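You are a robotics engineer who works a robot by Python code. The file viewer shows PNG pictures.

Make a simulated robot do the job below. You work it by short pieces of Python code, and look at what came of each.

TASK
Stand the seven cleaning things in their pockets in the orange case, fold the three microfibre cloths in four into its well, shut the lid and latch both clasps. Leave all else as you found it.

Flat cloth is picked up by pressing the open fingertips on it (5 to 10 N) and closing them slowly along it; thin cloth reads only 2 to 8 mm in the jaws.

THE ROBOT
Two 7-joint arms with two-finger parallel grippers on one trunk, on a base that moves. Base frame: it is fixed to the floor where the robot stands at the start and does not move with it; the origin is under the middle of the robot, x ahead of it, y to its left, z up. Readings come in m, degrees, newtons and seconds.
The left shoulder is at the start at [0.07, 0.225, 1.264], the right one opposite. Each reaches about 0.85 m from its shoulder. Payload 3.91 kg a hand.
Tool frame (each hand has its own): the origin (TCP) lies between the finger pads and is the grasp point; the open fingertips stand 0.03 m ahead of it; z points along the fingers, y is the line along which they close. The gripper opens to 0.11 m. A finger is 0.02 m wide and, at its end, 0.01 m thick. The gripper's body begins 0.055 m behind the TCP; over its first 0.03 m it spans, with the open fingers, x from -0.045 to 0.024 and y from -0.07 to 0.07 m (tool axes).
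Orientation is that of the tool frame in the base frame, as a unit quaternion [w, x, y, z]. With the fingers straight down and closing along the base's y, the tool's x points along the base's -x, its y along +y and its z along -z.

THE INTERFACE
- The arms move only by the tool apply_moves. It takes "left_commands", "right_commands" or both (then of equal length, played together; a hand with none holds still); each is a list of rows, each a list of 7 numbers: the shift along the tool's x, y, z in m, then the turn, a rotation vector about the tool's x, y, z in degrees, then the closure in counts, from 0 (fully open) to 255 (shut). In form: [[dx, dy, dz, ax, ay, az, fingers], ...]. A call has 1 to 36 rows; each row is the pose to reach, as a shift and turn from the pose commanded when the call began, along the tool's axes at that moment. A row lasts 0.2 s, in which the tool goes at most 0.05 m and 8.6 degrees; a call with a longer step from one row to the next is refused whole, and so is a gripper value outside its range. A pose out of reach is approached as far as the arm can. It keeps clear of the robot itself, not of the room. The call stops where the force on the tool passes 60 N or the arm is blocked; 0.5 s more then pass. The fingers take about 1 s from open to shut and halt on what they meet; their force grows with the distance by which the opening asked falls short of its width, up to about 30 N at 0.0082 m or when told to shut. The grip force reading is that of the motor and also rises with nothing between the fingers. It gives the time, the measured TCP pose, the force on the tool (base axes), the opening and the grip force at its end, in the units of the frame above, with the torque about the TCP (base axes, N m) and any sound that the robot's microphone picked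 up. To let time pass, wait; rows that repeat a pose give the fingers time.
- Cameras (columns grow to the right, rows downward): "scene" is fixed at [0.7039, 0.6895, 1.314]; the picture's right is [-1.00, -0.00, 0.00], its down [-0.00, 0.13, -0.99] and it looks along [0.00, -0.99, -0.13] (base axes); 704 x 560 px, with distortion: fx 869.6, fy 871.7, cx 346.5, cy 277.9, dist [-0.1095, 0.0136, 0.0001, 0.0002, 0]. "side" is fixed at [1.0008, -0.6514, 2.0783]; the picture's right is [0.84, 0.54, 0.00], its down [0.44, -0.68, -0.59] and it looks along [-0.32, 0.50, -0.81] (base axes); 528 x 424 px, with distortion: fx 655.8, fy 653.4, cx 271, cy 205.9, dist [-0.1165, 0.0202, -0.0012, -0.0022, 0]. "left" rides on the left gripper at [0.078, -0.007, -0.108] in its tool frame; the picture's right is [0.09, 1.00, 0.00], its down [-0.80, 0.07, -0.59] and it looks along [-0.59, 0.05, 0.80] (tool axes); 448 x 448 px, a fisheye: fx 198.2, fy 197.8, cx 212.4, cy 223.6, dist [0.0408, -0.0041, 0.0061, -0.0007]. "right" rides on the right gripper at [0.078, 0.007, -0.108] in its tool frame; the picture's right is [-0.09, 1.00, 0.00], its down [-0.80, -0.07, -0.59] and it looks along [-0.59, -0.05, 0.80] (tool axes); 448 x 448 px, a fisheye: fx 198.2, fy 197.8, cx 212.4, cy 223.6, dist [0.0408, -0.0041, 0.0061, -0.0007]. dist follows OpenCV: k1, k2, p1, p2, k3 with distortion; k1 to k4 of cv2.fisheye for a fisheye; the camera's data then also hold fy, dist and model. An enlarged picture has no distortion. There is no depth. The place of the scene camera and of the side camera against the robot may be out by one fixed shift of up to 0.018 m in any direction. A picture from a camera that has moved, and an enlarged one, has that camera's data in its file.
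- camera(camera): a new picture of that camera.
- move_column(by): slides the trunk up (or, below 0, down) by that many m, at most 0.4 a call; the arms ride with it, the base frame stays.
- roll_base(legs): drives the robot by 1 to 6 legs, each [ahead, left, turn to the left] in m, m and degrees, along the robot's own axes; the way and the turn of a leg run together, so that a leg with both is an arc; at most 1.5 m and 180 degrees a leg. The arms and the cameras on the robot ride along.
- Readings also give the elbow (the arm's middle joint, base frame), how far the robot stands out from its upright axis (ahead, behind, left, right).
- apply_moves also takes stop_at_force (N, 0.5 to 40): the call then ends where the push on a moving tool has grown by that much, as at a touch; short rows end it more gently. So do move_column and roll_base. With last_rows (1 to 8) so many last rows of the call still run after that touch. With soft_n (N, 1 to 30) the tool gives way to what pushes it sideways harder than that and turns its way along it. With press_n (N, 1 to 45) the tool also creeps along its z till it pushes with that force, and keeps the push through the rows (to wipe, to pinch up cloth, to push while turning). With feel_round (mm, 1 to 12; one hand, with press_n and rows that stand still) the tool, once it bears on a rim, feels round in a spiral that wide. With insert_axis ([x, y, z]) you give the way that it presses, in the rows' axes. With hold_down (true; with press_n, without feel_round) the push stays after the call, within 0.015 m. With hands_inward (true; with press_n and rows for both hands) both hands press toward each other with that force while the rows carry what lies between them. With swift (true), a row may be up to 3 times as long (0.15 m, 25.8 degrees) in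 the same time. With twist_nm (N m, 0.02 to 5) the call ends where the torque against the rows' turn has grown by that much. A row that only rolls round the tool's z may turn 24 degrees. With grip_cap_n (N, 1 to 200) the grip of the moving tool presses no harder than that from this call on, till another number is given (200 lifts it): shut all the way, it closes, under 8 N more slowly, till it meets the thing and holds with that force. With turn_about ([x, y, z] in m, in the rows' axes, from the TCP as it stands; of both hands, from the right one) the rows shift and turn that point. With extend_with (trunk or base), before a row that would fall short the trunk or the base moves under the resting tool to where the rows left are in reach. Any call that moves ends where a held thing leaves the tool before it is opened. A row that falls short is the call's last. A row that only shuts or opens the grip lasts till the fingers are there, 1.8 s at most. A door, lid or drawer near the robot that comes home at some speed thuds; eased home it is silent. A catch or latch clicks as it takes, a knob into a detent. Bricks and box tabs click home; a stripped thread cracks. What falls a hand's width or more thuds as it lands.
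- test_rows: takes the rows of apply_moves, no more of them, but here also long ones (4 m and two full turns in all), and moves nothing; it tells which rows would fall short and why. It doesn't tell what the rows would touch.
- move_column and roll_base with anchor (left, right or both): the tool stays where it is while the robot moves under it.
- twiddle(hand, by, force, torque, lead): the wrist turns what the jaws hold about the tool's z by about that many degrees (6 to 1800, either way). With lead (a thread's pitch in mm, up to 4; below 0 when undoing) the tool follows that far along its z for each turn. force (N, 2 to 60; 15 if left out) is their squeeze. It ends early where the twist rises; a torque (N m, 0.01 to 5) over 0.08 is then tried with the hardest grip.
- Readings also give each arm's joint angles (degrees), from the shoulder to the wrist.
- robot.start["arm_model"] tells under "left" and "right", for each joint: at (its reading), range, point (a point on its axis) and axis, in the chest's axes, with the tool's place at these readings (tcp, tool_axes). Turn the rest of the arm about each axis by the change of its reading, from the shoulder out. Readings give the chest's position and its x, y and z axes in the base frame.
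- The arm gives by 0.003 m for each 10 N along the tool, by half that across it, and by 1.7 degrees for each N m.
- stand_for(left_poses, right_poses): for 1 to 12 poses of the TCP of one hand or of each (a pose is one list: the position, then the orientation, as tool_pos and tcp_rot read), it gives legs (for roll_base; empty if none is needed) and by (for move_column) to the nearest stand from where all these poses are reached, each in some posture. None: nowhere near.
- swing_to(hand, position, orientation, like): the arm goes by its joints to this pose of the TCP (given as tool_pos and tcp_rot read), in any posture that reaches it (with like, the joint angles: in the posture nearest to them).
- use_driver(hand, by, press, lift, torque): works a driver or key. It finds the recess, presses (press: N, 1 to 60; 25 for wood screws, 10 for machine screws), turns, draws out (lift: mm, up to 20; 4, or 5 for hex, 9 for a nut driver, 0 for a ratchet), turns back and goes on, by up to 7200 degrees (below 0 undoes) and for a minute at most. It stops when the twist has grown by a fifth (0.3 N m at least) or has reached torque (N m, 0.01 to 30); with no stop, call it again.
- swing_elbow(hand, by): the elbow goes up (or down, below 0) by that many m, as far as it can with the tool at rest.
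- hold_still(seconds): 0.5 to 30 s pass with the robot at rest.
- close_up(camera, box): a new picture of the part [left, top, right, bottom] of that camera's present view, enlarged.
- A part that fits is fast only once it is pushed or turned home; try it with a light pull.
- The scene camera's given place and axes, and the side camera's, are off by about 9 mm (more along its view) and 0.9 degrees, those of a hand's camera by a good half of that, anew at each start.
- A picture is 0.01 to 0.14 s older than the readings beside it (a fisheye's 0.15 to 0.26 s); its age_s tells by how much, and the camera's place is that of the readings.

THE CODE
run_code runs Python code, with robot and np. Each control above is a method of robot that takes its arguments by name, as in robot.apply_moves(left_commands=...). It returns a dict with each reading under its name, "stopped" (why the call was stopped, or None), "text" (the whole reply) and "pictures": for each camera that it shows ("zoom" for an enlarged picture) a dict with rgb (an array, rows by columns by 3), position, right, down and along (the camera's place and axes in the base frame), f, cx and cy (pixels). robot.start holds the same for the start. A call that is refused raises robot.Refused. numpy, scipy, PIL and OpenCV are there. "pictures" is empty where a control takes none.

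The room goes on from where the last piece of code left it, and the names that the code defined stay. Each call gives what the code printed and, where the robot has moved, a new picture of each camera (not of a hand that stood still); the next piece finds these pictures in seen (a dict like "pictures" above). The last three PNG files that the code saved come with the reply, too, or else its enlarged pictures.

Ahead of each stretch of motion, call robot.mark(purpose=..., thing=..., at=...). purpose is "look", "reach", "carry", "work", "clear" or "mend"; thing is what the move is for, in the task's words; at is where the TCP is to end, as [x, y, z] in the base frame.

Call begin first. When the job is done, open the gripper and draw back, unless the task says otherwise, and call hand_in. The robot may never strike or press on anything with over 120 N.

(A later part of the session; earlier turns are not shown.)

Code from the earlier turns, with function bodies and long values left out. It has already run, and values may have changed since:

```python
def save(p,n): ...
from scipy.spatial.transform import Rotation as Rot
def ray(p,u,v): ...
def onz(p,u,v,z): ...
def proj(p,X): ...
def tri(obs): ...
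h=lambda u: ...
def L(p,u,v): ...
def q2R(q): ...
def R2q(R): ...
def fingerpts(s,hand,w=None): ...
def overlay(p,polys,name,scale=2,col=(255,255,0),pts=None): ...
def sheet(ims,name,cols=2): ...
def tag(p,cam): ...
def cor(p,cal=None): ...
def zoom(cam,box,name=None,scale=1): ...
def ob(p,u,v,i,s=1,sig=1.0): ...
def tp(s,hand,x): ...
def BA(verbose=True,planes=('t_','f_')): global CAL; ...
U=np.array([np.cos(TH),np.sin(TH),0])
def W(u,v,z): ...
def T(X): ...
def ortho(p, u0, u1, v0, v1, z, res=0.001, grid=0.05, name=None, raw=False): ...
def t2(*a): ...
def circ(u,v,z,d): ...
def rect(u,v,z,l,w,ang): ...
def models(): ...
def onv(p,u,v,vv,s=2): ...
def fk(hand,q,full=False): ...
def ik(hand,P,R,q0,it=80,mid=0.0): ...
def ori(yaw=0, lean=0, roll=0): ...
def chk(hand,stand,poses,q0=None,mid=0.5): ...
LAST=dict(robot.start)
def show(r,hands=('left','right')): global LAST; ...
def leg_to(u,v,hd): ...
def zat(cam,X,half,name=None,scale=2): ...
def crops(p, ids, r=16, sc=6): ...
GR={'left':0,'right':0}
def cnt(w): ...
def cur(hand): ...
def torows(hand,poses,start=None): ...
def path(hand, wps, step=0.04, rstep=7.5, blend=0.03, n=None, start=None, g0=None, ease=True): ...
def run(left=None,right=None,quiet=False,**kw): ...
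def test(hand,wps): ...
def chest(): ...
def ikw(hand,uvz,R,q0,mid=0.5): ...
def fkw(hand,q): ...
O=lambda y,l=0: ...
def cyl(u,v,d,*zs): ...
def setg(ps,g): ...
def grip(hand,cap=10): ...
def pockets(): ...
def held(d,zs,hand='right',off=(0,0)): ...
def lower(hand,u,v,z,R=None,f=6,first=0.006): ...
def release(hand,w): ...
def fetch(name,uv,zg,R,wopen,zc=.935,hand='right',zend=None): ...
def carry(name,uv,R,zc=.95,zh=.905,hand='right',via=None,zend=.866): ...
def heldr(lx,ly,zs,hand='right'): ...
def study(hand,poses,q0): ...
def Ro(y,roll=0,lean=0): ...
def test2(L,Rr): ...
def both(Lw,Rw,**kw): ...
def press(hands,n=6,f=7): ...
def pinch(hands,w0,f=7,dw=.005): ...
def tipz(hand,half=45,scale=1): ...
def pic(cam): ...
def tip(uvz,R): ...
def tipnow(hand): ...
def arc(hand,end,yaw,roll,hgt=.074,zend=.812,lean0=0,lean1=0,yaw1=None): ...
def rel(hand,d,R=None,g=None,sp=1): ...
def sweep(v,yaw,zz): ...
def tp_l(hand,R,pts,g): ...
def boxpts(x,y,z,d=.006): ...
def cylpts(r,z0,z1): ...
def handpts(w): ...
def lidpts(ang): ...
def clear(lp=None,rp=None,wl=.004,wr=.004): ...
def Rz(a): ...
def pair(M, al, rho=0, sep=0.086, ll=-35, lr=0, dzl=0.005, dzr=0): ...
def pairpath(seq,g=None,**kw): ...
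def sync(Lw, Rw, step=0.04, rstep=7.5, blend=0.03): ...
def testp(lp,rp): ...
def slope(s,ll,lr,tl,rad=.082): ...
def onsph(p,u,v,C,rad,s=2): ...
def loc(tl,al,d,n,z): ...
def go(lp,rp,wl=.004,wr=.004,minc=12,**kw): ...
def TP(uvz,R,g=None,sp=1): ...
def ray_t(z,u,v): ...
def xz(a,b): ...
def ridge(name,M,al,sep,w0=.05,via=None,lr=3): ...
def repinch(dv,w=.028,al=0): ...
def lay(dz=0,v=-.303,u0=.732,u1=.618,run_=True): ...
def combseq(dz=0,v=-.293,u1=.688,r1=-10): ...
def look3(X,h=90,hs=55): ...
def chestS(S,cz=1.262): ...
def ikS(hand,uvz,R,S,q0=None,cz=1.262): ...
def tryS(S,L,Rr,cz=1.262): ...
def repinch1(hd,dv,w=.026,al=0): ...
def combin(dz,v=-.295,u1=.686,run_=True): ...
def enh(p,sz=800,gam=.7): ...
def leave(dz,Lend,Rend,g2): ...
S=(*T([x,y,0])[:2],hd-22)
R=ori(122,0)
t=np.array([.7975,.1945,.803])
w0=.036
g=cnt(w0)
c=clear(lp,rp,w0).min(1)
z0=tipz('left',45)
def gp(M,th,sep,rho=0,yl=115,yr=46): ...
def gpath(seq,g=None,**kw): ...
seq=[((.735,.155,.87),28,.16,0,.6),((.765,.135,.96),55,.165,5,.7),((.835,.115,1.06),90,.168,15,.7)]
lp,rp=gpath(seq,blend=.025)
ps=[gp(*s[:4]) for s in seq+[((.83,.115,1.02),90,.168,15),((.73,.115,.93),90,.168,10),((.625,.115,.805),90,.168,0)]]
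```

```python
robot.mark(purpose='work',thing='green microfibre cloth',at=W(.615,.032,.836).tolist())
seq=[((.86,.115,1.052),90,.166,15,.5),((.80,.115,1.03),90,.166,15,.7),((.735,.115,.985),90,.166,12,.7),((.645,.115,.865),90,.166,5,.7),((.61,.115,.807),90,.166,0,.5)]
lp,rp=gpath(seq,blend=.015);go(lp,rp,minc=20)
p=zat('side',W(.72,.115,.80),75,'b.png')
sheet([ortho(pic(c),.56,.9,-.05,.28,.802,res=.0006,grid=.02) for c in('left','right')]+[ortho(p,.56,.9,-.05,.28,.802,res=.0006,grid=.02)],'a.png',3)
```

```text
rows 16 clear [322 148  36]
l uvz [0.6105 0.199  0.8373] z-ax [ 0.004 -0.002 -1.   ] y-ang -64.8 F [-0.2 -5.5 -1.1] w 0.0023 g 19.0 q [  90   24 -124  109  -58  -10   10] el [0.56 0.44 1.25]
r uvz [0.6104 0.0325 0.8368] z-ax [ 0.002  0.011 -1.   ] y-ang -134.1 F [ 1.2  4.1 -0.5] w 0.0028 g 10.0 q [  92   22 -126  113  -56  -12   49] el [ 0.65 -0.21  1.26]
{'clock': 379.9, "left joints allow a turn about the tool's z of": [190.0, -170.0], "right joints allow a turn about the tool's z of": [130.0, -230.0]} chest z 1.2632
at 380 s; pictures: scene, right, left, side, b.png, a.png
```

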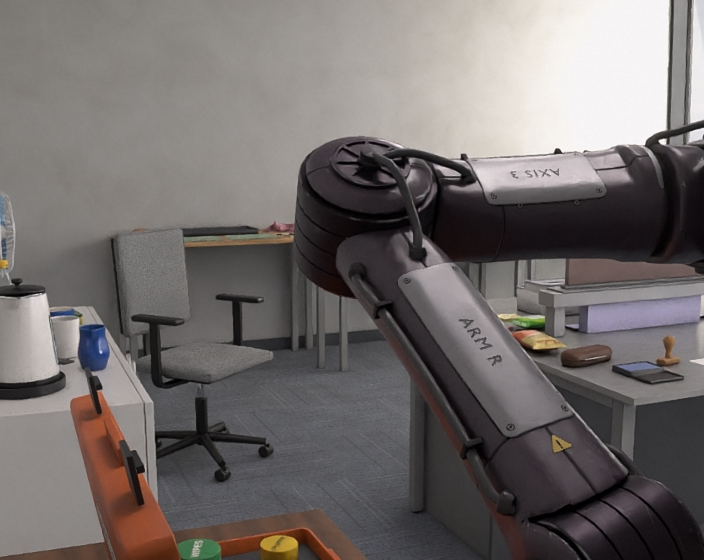

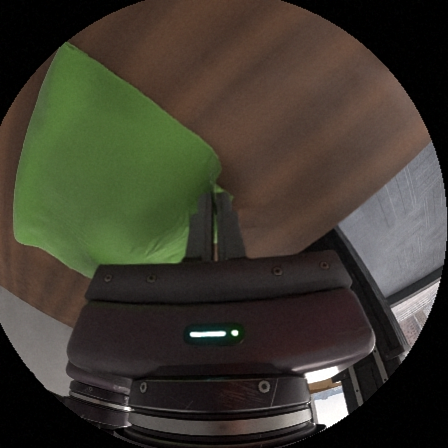

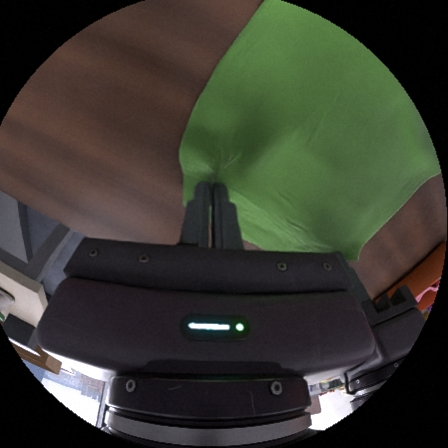

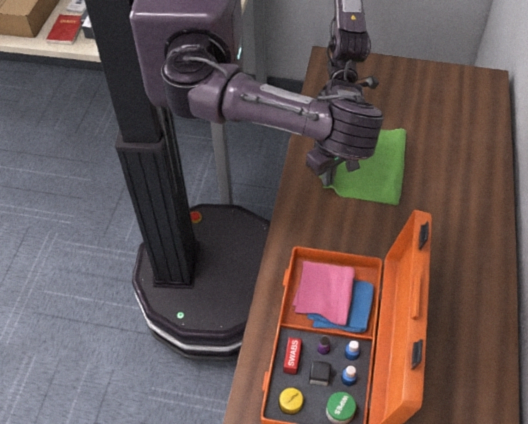

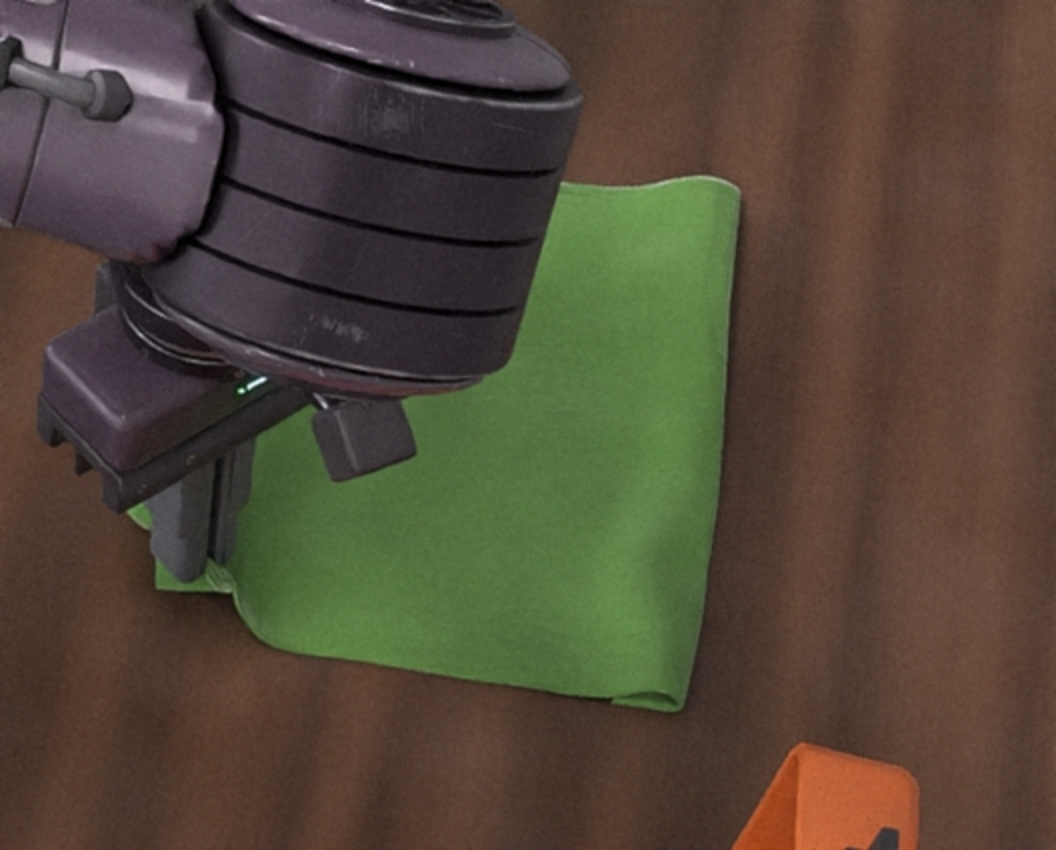

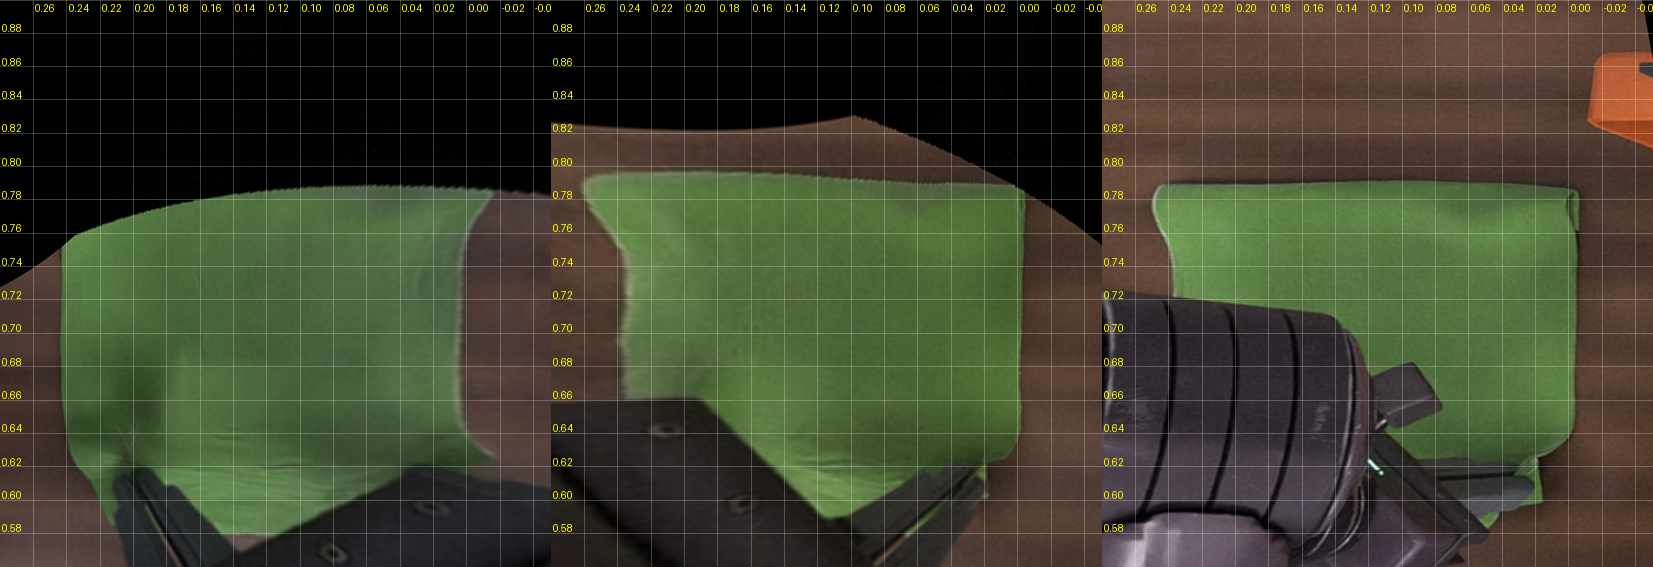

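```python
robot.mark(purpose='clear',thing='green microfibre cloth',at=W(.685,.02,.885).tolist())
g=cnt(.038)
r=robot.apply_moves(left_commands=[[0,0,0,0,0,0,g]],right_commands=[[0,0,0,0,0,0,g]]);GR['left']=GR['right']=g;show(r,[])
Lw=[((.612,.201,.868),None,g,.6),((.685,.228,.89),ori(266,0),g)]
Rw=[((.612,.031,.868),None,g,.6),((.685,.02,.89),ori(93,0),g)]
lp,rp=sync(Lw,Rw,blend=.015);go(lp,rp,.038,.038)
p=zat('side',W(.70,.115,.80),75,'b.png')
sheet([ortho(pic(c),.55,.82,-.03,.28,.802,res=.0006,grid=.02) for c in('left','right')]+[ortho(p,.55,.82,-.03,.28,.802,res=.0006,grid=.02)],'a.png',3)
```

```text
{'clock': 382.2, "left joints allow a turn about the tool's z of": [190.0, -170.0], "right joints allow a turn about the tool's z of": [130.0, -230.0]} chest z 1.263
rows 10 clear [327 129  40]
l uvz [0.6838 0.2294 0.8883] z-ax [-0.005  0.011 -1.   ] y-ang -4.3 F [-0.6  0.4 -2.1] w 0.0384 g 0.0 q [  91   28 -112  100  -69   -3   59] el [0.55 0.46 1.26]
r uvz [0.6825 0.0189 0.8894] z-ax [-0.007 -0.017 -1.   ] y-ang -177.1 F [ 1.4 -0.7 -0.9] w 0.0377 g 0.1 q [  95   28 -117  106  -66   -3   82] el [ 0.65 -0.23  1.28]
{'clock': 384.8, "left joints allow a turn about the tool's z of": [240.0, -120.0], "right joints allow a turn about the tool's z of": [90.0, -270.0]} chest z 1.2636
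at 385 s; pictures: scene, right, left, side, b.png, a.png
```

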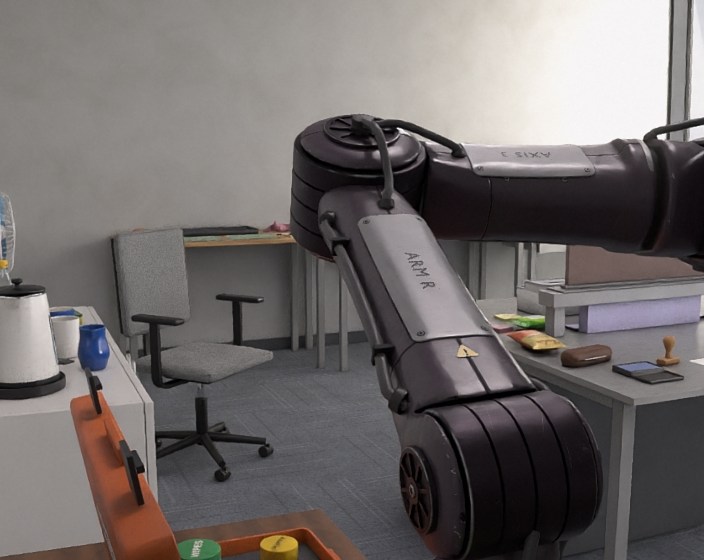

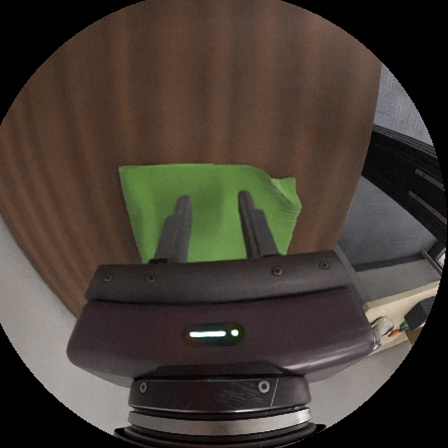

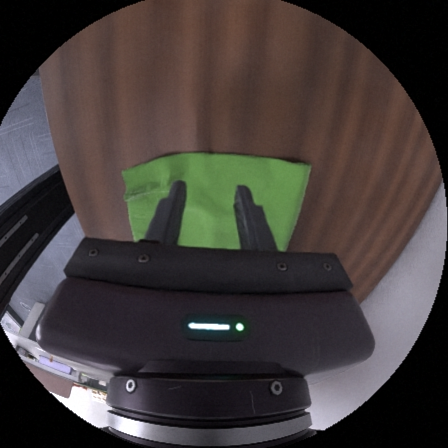

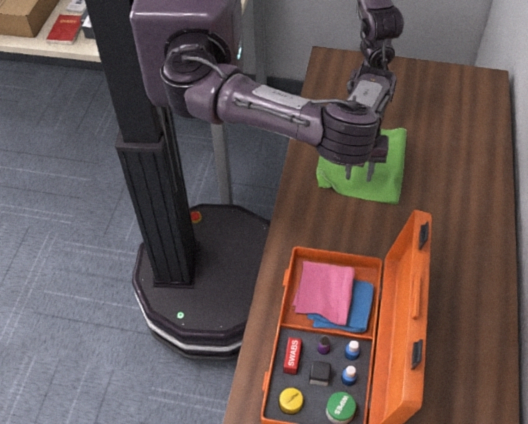

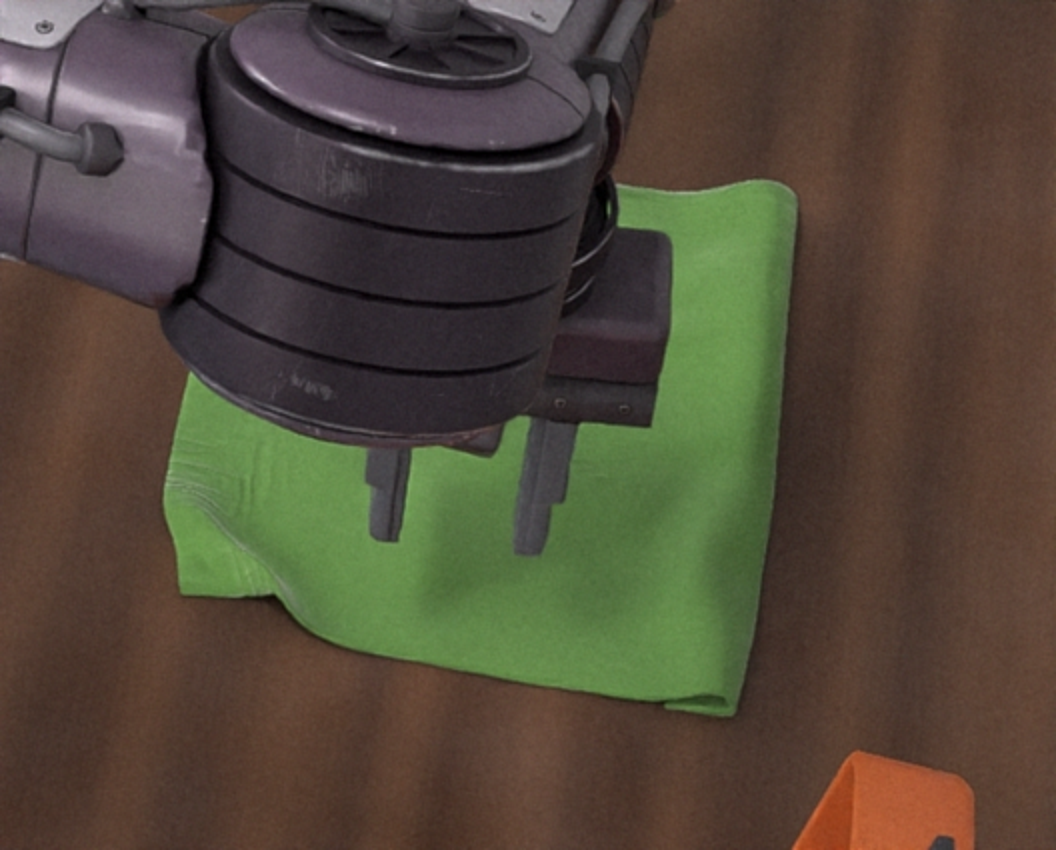

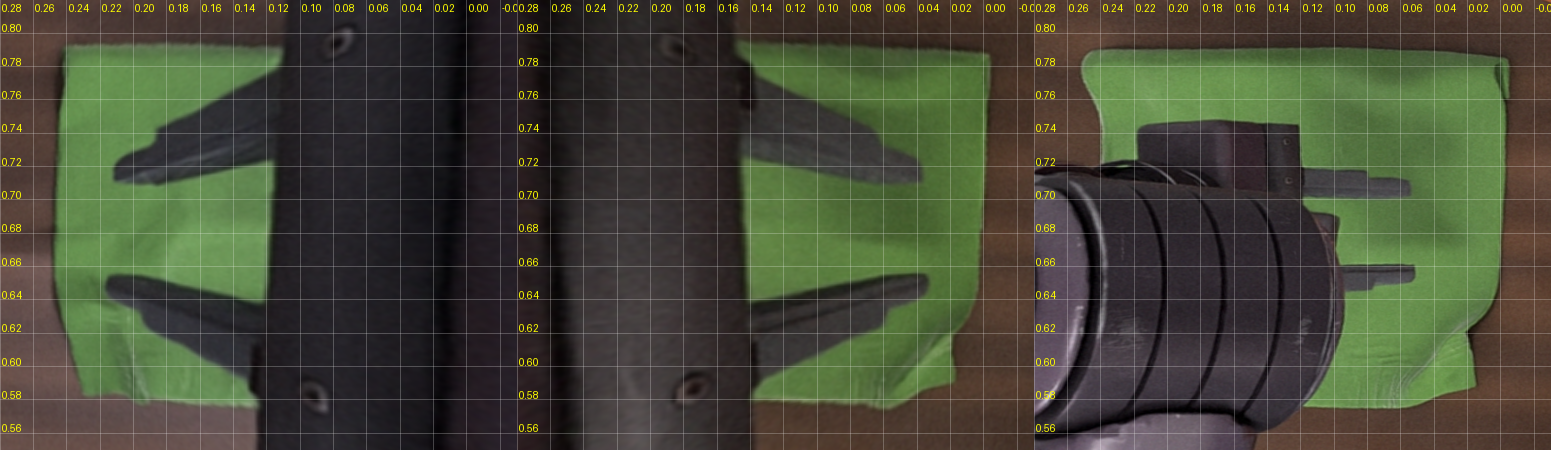

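```python
FL=Rot.from_rotvec([0,0,np.pi]).as_matrix()
def p1(M,al,rho=0,sep=.211):
    a,b=pair(M,al,rho,sep=sep,ll=0,lr=0,dzl=0);return (a[0],a[1]@FL),b
def p1path(seq,g=None,sep=.211,**kw):
    Lw,Rw=[],[]
    for s in seq:
        a,b=p1(*s[:3],sep=sep);sp=s[3] if len(s)>3 else 1
        Lw.append((a[0],a[1],g,sp));Rw.append((b[0],b[1],g,sp))
    return sync(Lw,Rw,**kw)
w0=.038
robot.mark(purpose='reach',thing='green microfibre cloth',at=W(.697,.018,.833).tolist())
lp,rp=p1path([((.698,.1235,.825),-90.8,0,.6),((.6985,.1235,.805),-90.8,0,.4)],blend=.015);go(lp,rp,w0,w0)
press(['left','right'],4,7.5)
robot.mark(purpose='work',thing='green microfibre cloth',at=LAST['right_tool_pos'])
pinch(['left','right'],w0,7.5,.009)
print(tipnow('left'),tipnow('right'))
sheet([tipz('left',45),tipz('right',45)],'a.png')
zat('side',W(.70,.115,.8),75,'b.png');
```

```text
rows 4 clear [370 118  86]
l uvz [0.7002 0.2291 0.835 ] z-ax [ 0.003  0.007 -1.   ] y-ang -1.2 F [-2.1 -0.3 -0.5] w 0.0384 g 0.0 q [  85   25 -115   91  -63   -5   57] el [0.56 0.44 1.23]
r uvz [0.6966 0.0176 0.8344] z-ax [ 0.007 -0.    -1.   ] y-ang 179.3 F [ 0.1 -0.8  0.2] w 0.0377 g 0.1 q [  89   26 -120   99  -59   -6   80] el [ 0.65 -0.23  1.25]
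{'clock': 386.0, "left joints allow a turn about the tool's z of": [240.0, -120.0], "right joints allow a turn about the tool's z of": [100.0, -260.0]} chest z 1.263
l uvz [0.7004 0.2287 0.8316] z-ax [ 0.003  0.007 -1.   ] y-ang -1.2 F [-3.   0.1  9.8] w 0.0384 g 0.1 q [  85   24 -115   90  -63   -5   57] el [0.56 0.44 1.23]
r uvz [0.6966 0.0181 0.8315] z-ax [ 0.006  0.002 -1.   ] y-ang 179.2 F [ 0.8 -0.7  7.8] w 0.0375 g 0.0 q [  88   25 -120   98  -59   -6   80] el [ 0.65 -0.22  1.25]
{'clock': 386.9, "left joints allow a turn about the tool's z of": [240.0, -130.0], "right joints allow a turn about the tool's z of": [100.0, -260.0]} chest z 1.2642
l uvz [0.7008 0.2284 0.8316] z-ax [ 0.  0. -1.] y-ang -1.1 F [-2.3 -0.5  7.1] w 0.0023 g 30.0 q [  85   24 -115   90  -63   -5   56] el [0.56 0.44 1.23]
r uvz [0.6968 0.0183 0.8314] z-ax [ 0.002  0.001 -1.   ] y-ang 179.1 F [-1.6  0.5  7.2] w 0.0028 g 6.1 q [  88   25 -120   98  -59   -6   80] el [ 0.65 -0.22  1.24]
{'clock': 394.5, "left joints allow a turn about the tool's z of": [240.0, -130.0], "right joints allow a turn about the tool's z of": [100.0, -260.0]} chest z 1.2639
[0.7008 0.2284 0.8016] [0.6968 0.0183 0.8014]
at 395 s; pictures: scene, right, left, side, a.png, b.png
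```

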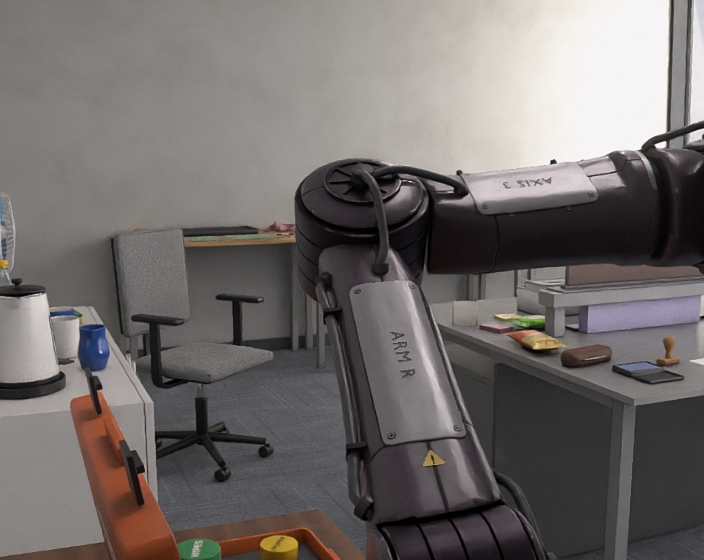

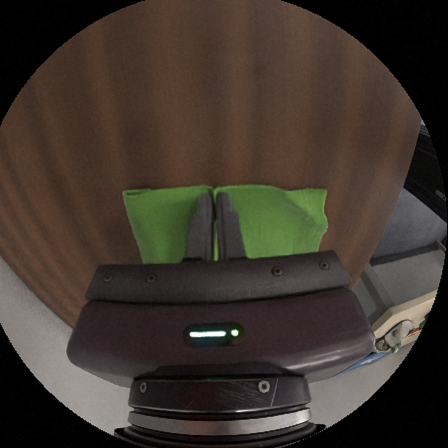

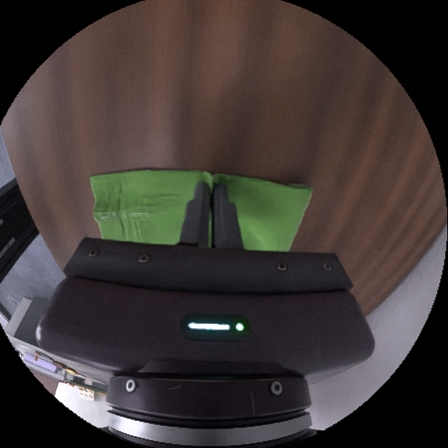

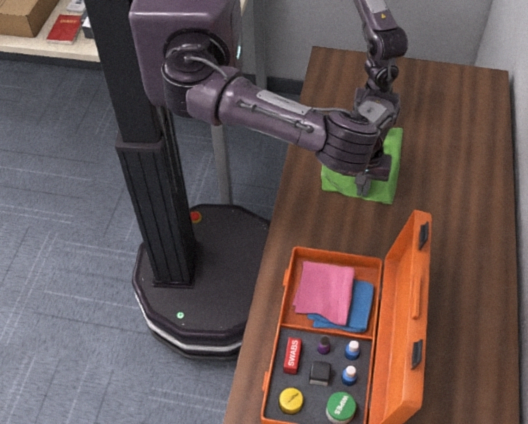

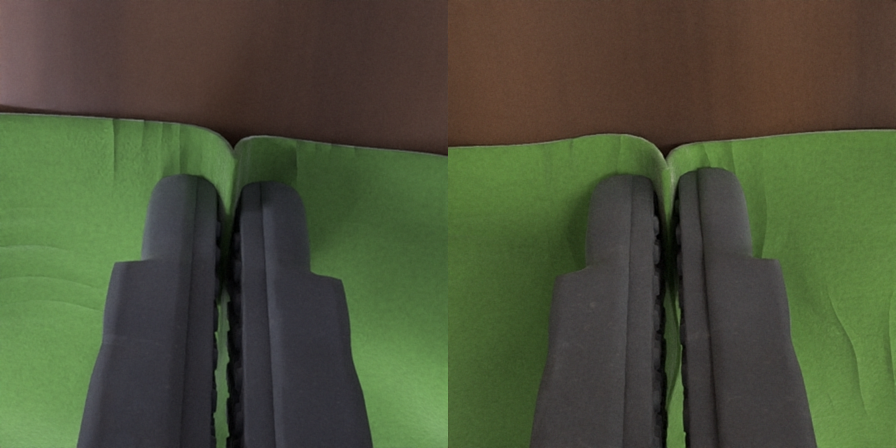

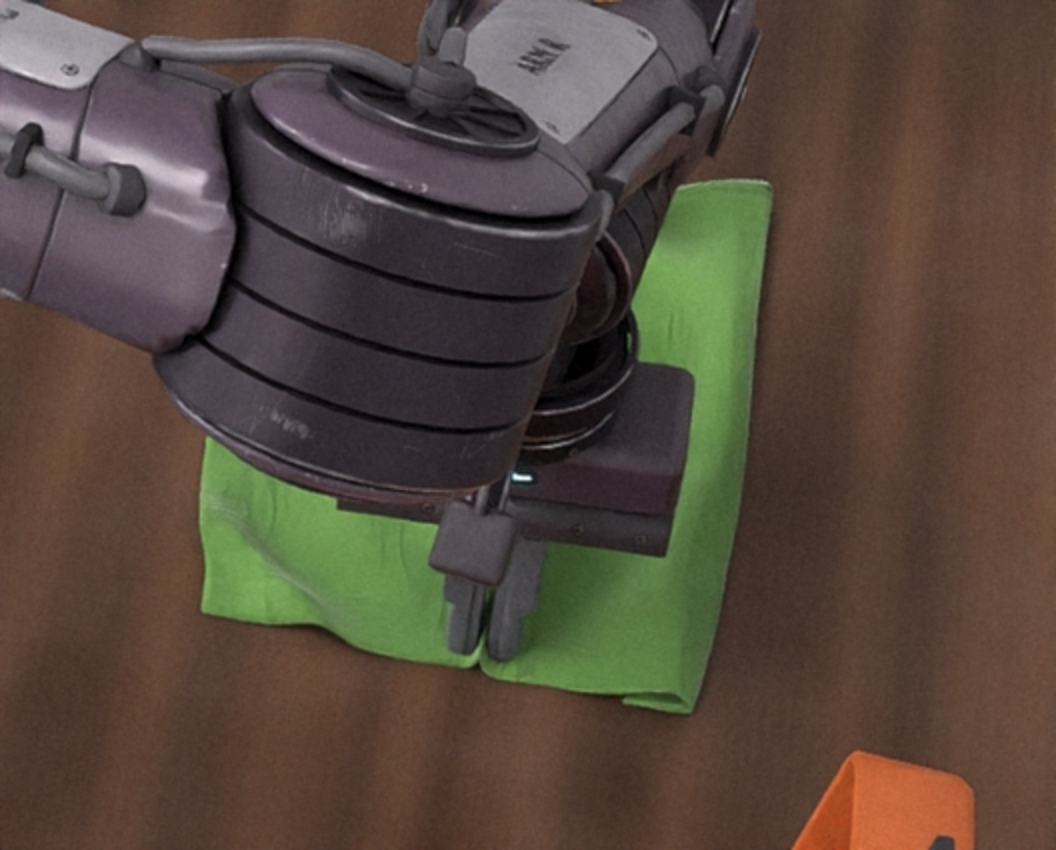

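```python
robot.mark(purpose='work',thing='green microfibre cloth',at=W(.785,.018,.97).tolist())
lp,rp=p1path([((.715,.1235,.85),-90.5,0,.55),((.765,.1235,.895),-90,6,.5),((.79,.1235,.945),-90,14,.5)],blend=.015);go(lp,rp)
p=zat('side',W(.79,.09,.88),60,'b.png')
sheet([enh(zat(c,W(.79,v_,.88),75),800,.8) for c,v_ in(('left',.23),('right',.015))],'a.png')
```

```text
rows 9 clear [366 104  91]
l uvz [0.7815 0.2292 0.9703] z-ax [ 0.246  0.005 -0.969] y-ang 0.1 F [-1.3 -0.6 -1.3] w 0.0023 g 30.0 q [  99   27 -108   95  -68   -6   59] el [0.55 0.45 1.3 ]
r uvz [0.783  0.0176 0.9712] z-ax [ 0.243 -0.001 -0.97 ] y-ang -179.9 F [ 0.6 -0.3 -1.9] w 0.0028 g 5.8 q [ 104   29 -114  102  -68   -5   80] el [ 0.64 -0.24  1.32]
{'clock': 396.9, "left joints allow a turn about the tool's z of": [250.0, -120.0], "right joints allow a turn about the tool's z of": [100.0, -260.0]} chest z 1.2639
at 399 s; pictures: scene, right, left, side, b.png, a.png
```

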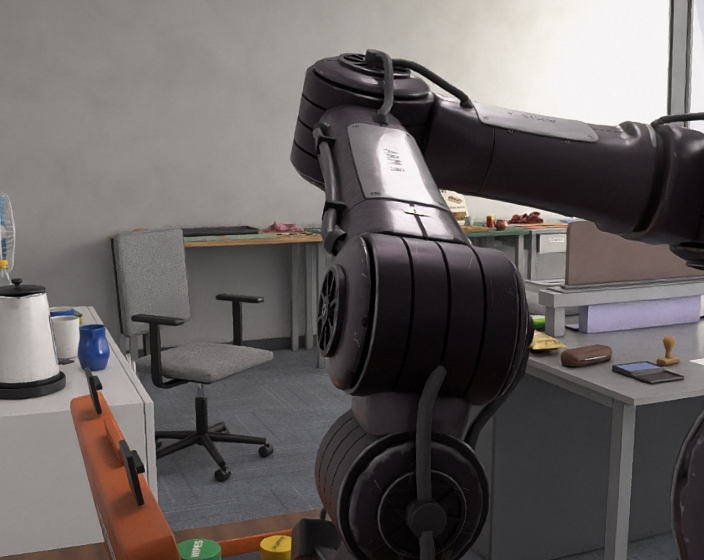

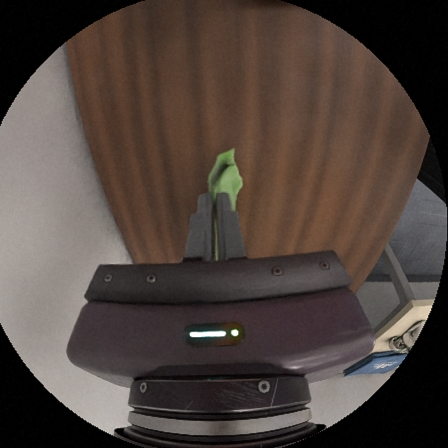

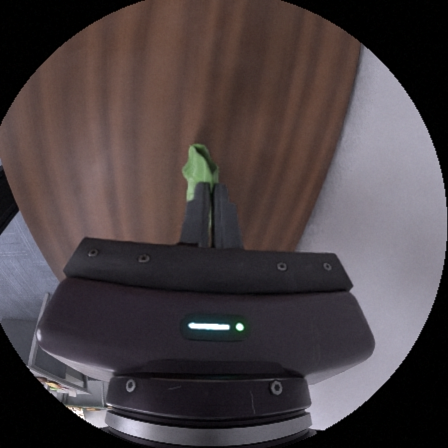

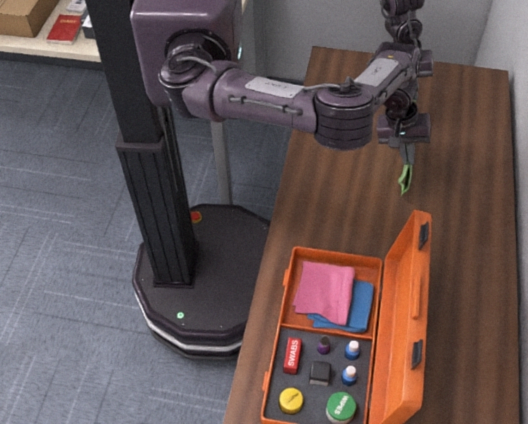

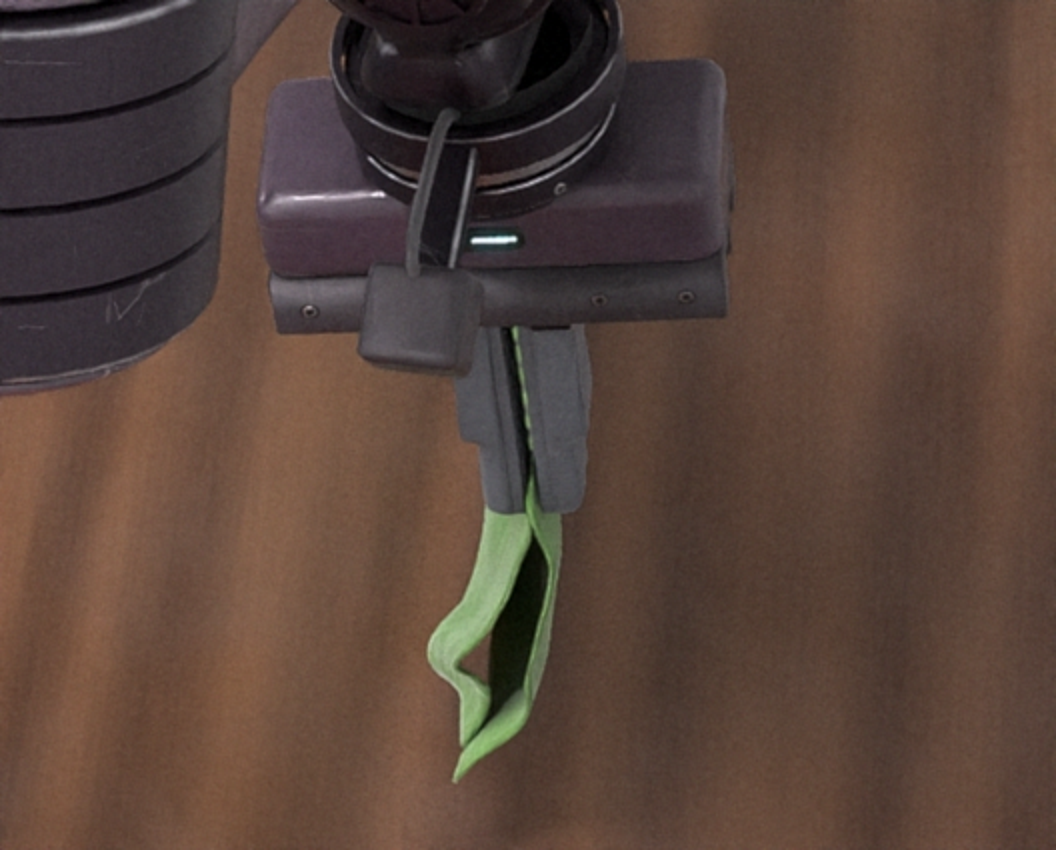

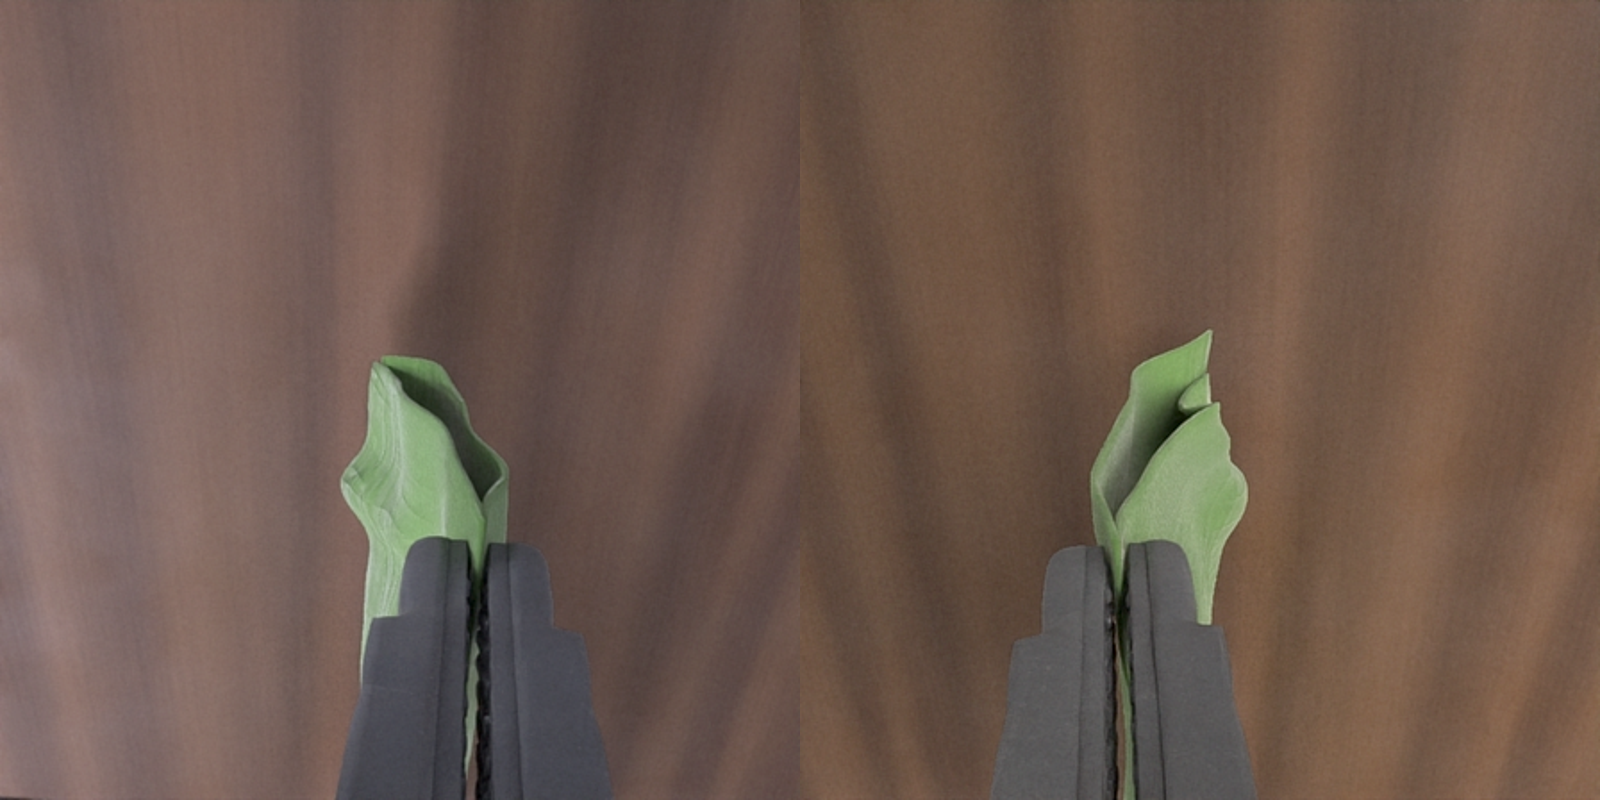

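```python
robot.mark(purpose='work',thing='green microfibre cloth',at=W(.755,.018,.845).tolist())
seq=[((.66,.1235,.942),-90,-5,.8),((.595,.1235,.925),-90,-15,.6),((.61,.1235,.902),-90,-20,.4),((.66,.1235,.885),-90,-22,.45),((.745,.1235,.815),-90,-22,.55)]
lp,rp=p1path(seq,blend=.015);go(lp,rp)
p=zat('side',W(.69,.115,.8),65,'b.png')
sheet([ortho(pic(c),.6,.80,-.03,.28,.802,res=.0005,grid=.02) for c in('left','right')],'a.png',2)
```

```text
rows 17 clear [361 102  91]
l uvz [0.7576 0.2279 0.8427] z-ax [-0.373 -0.    -0.928] y-ang -0.3 F [-1.8 -0.9 -0.4] w 0.0023 g 30.4 q [  86   -3 -134   45  -72   42   40] el [0.6  0.31 1.23]
r uvz [0.756  0.0188 0.8431] z-ax [-0.37   0.001 -0.929] y-ang -179.8 F [ 0.  -1.8 -0.8] w 0.0028 g 5.8 q [  88   11 -126   63  -67   33   60] el [ 0.66 -0.15  1.24]
{'clock': 402.7, "left joints allow a turn about the tool's z of": [220.0, -140.0], "right joints allow a turn about the tool's z of": [120.0, -250.0]} chest z 1.262
at 403 s; pictures: scene, right, left, side, b.png, a.png
```

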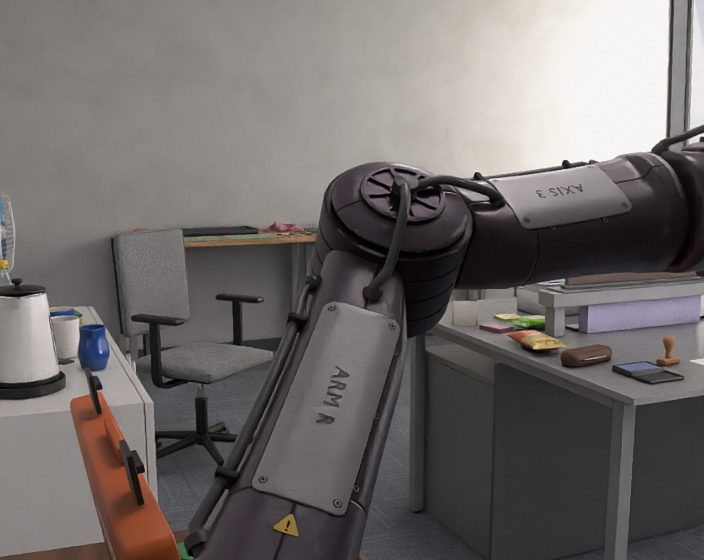

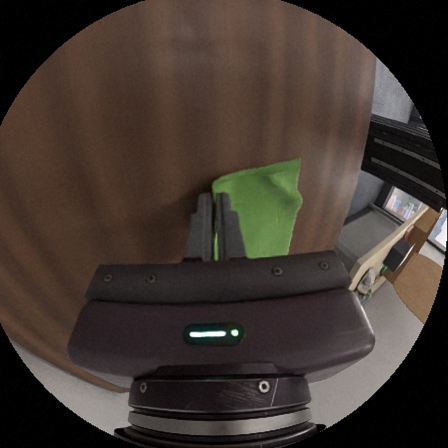

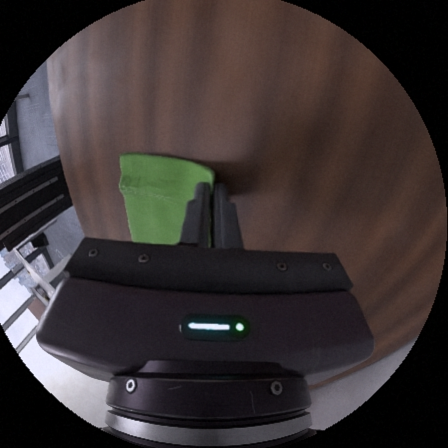

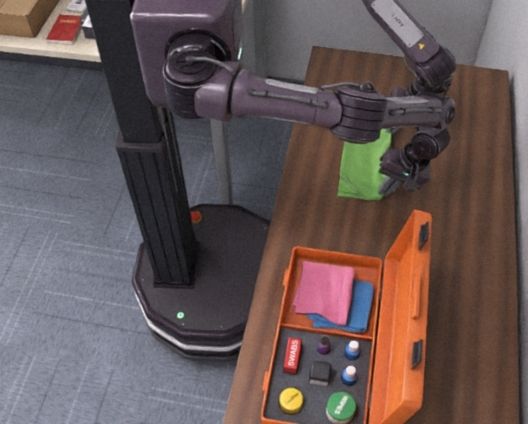

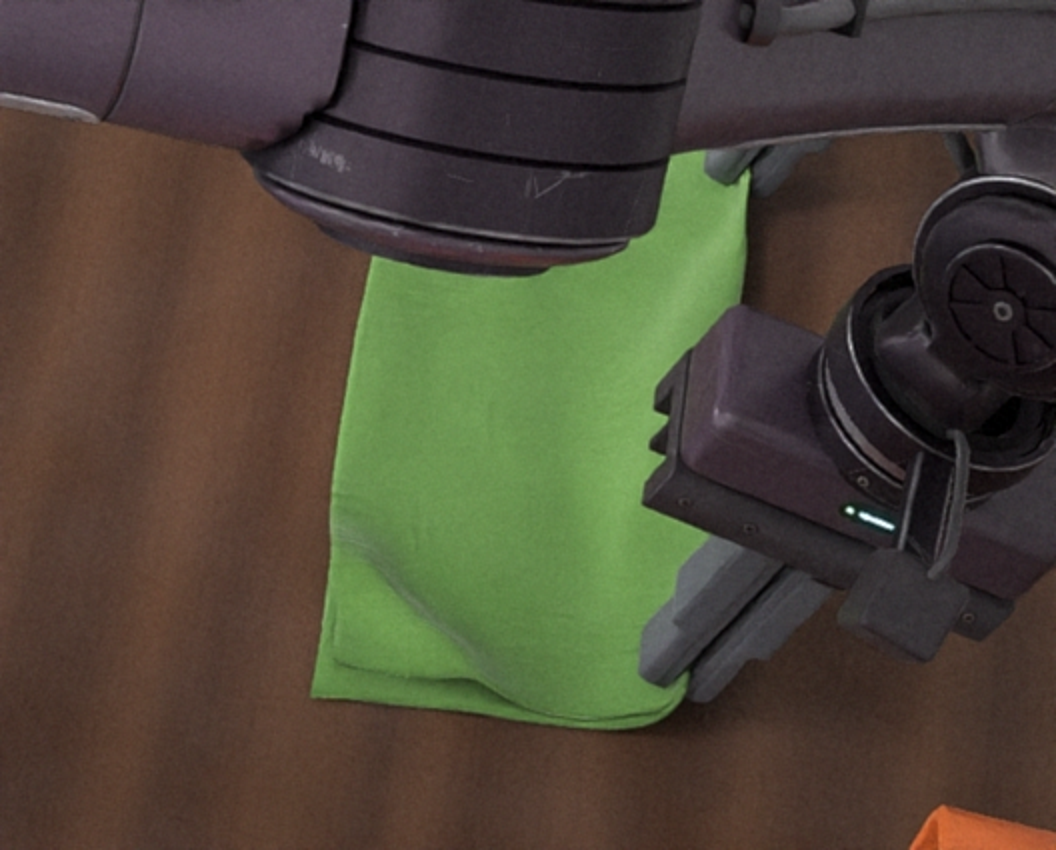

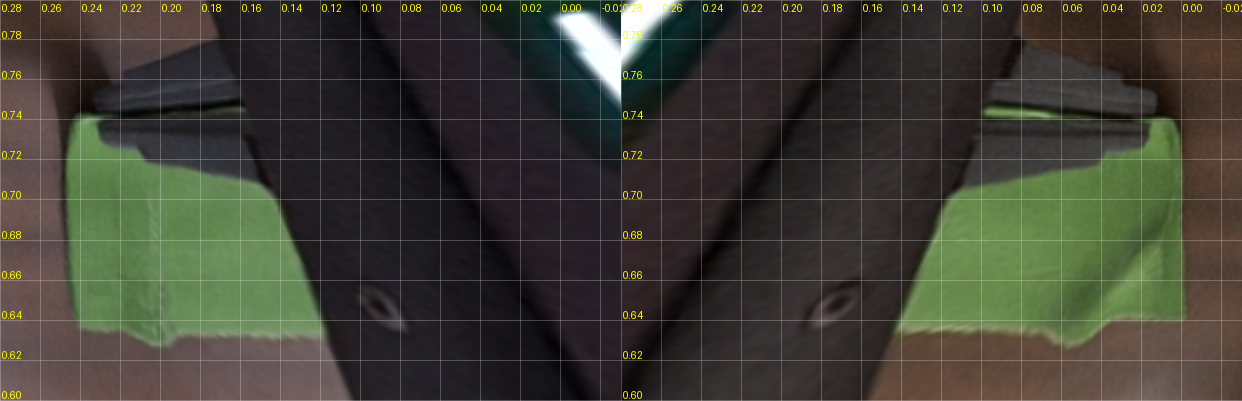

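```python
robot.mark(purpose='clear',thing='green microfibre cloth',at=W(.735,.045,.90).tolist())
g=cnt(.016)
r=robot.apply_moves(left_commands=[[0,0,0,0,0,0,g]],right_commands=[[0,0,0,0,0,0,g]]);GR['left']=GR['right']=g;show(r,[])
a1,b1=p1((.762,.1235,.838),-90,-20);g2=cnt(.05)
Lw=[(a1[0],a1[1],g,.5),((.64,.215,.905),ori(212,-22),g2)]
Rw=[(b1[0],b1[1],g,.5),((.74,.045,.905),ori(142,2),g2)]
lp,rp=sync(Lw,Rw,blend=.015);go(lp,rp,.03,.03)
p=zat('side',W(.70,.12,.8),70,'b.png')
sheet([ortho(pic(c),.6,.80,-.03,.28,.802,res=.0005,grid=.02) for c in('left','right')]+[ortho(p,.6,.80,-.03,.28,.802,res=.0005,grid=.02)],'a.png')
```

```text
{'clock': 404.2, "left joints allow a turn about the tool's z of": [220.0, -140.0], "right joints allow a turn about the tool's z of": [120.0, -250.0]} chest z 1.262
rows 12 clear [325 102  40]
l uvz [0.6409 0.215  0.9049] z-ax [ 0.312  0.199 -0.929] y-ang -58.0 F [-2.1  0.7 -1.9] w 0.0504 g 0.1 q [ 106   12 -129  119  -65  -20   38] el [0.58 0.38 1.33]
r uvz [0.7397 0.0445 0.9044] z-ax [-0.03   0.024 -0.999] y-ang -128.1 F [ 0.6 -0.8  0. ] w 0.0508 g 0.0 q [ 104   18 -128   95  -55   12   32] el [ 0.65 -0.19  1.32]
{'clock': 408.1, "left joints allow a turn about the tool's z of": [220.0, -140.0], "right joints allow a turn about the tool's z of": [150.0, -210.0]} chest z 1.2623
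at 408 s; pictures: scene, right, left, side, b.png, a.png
```

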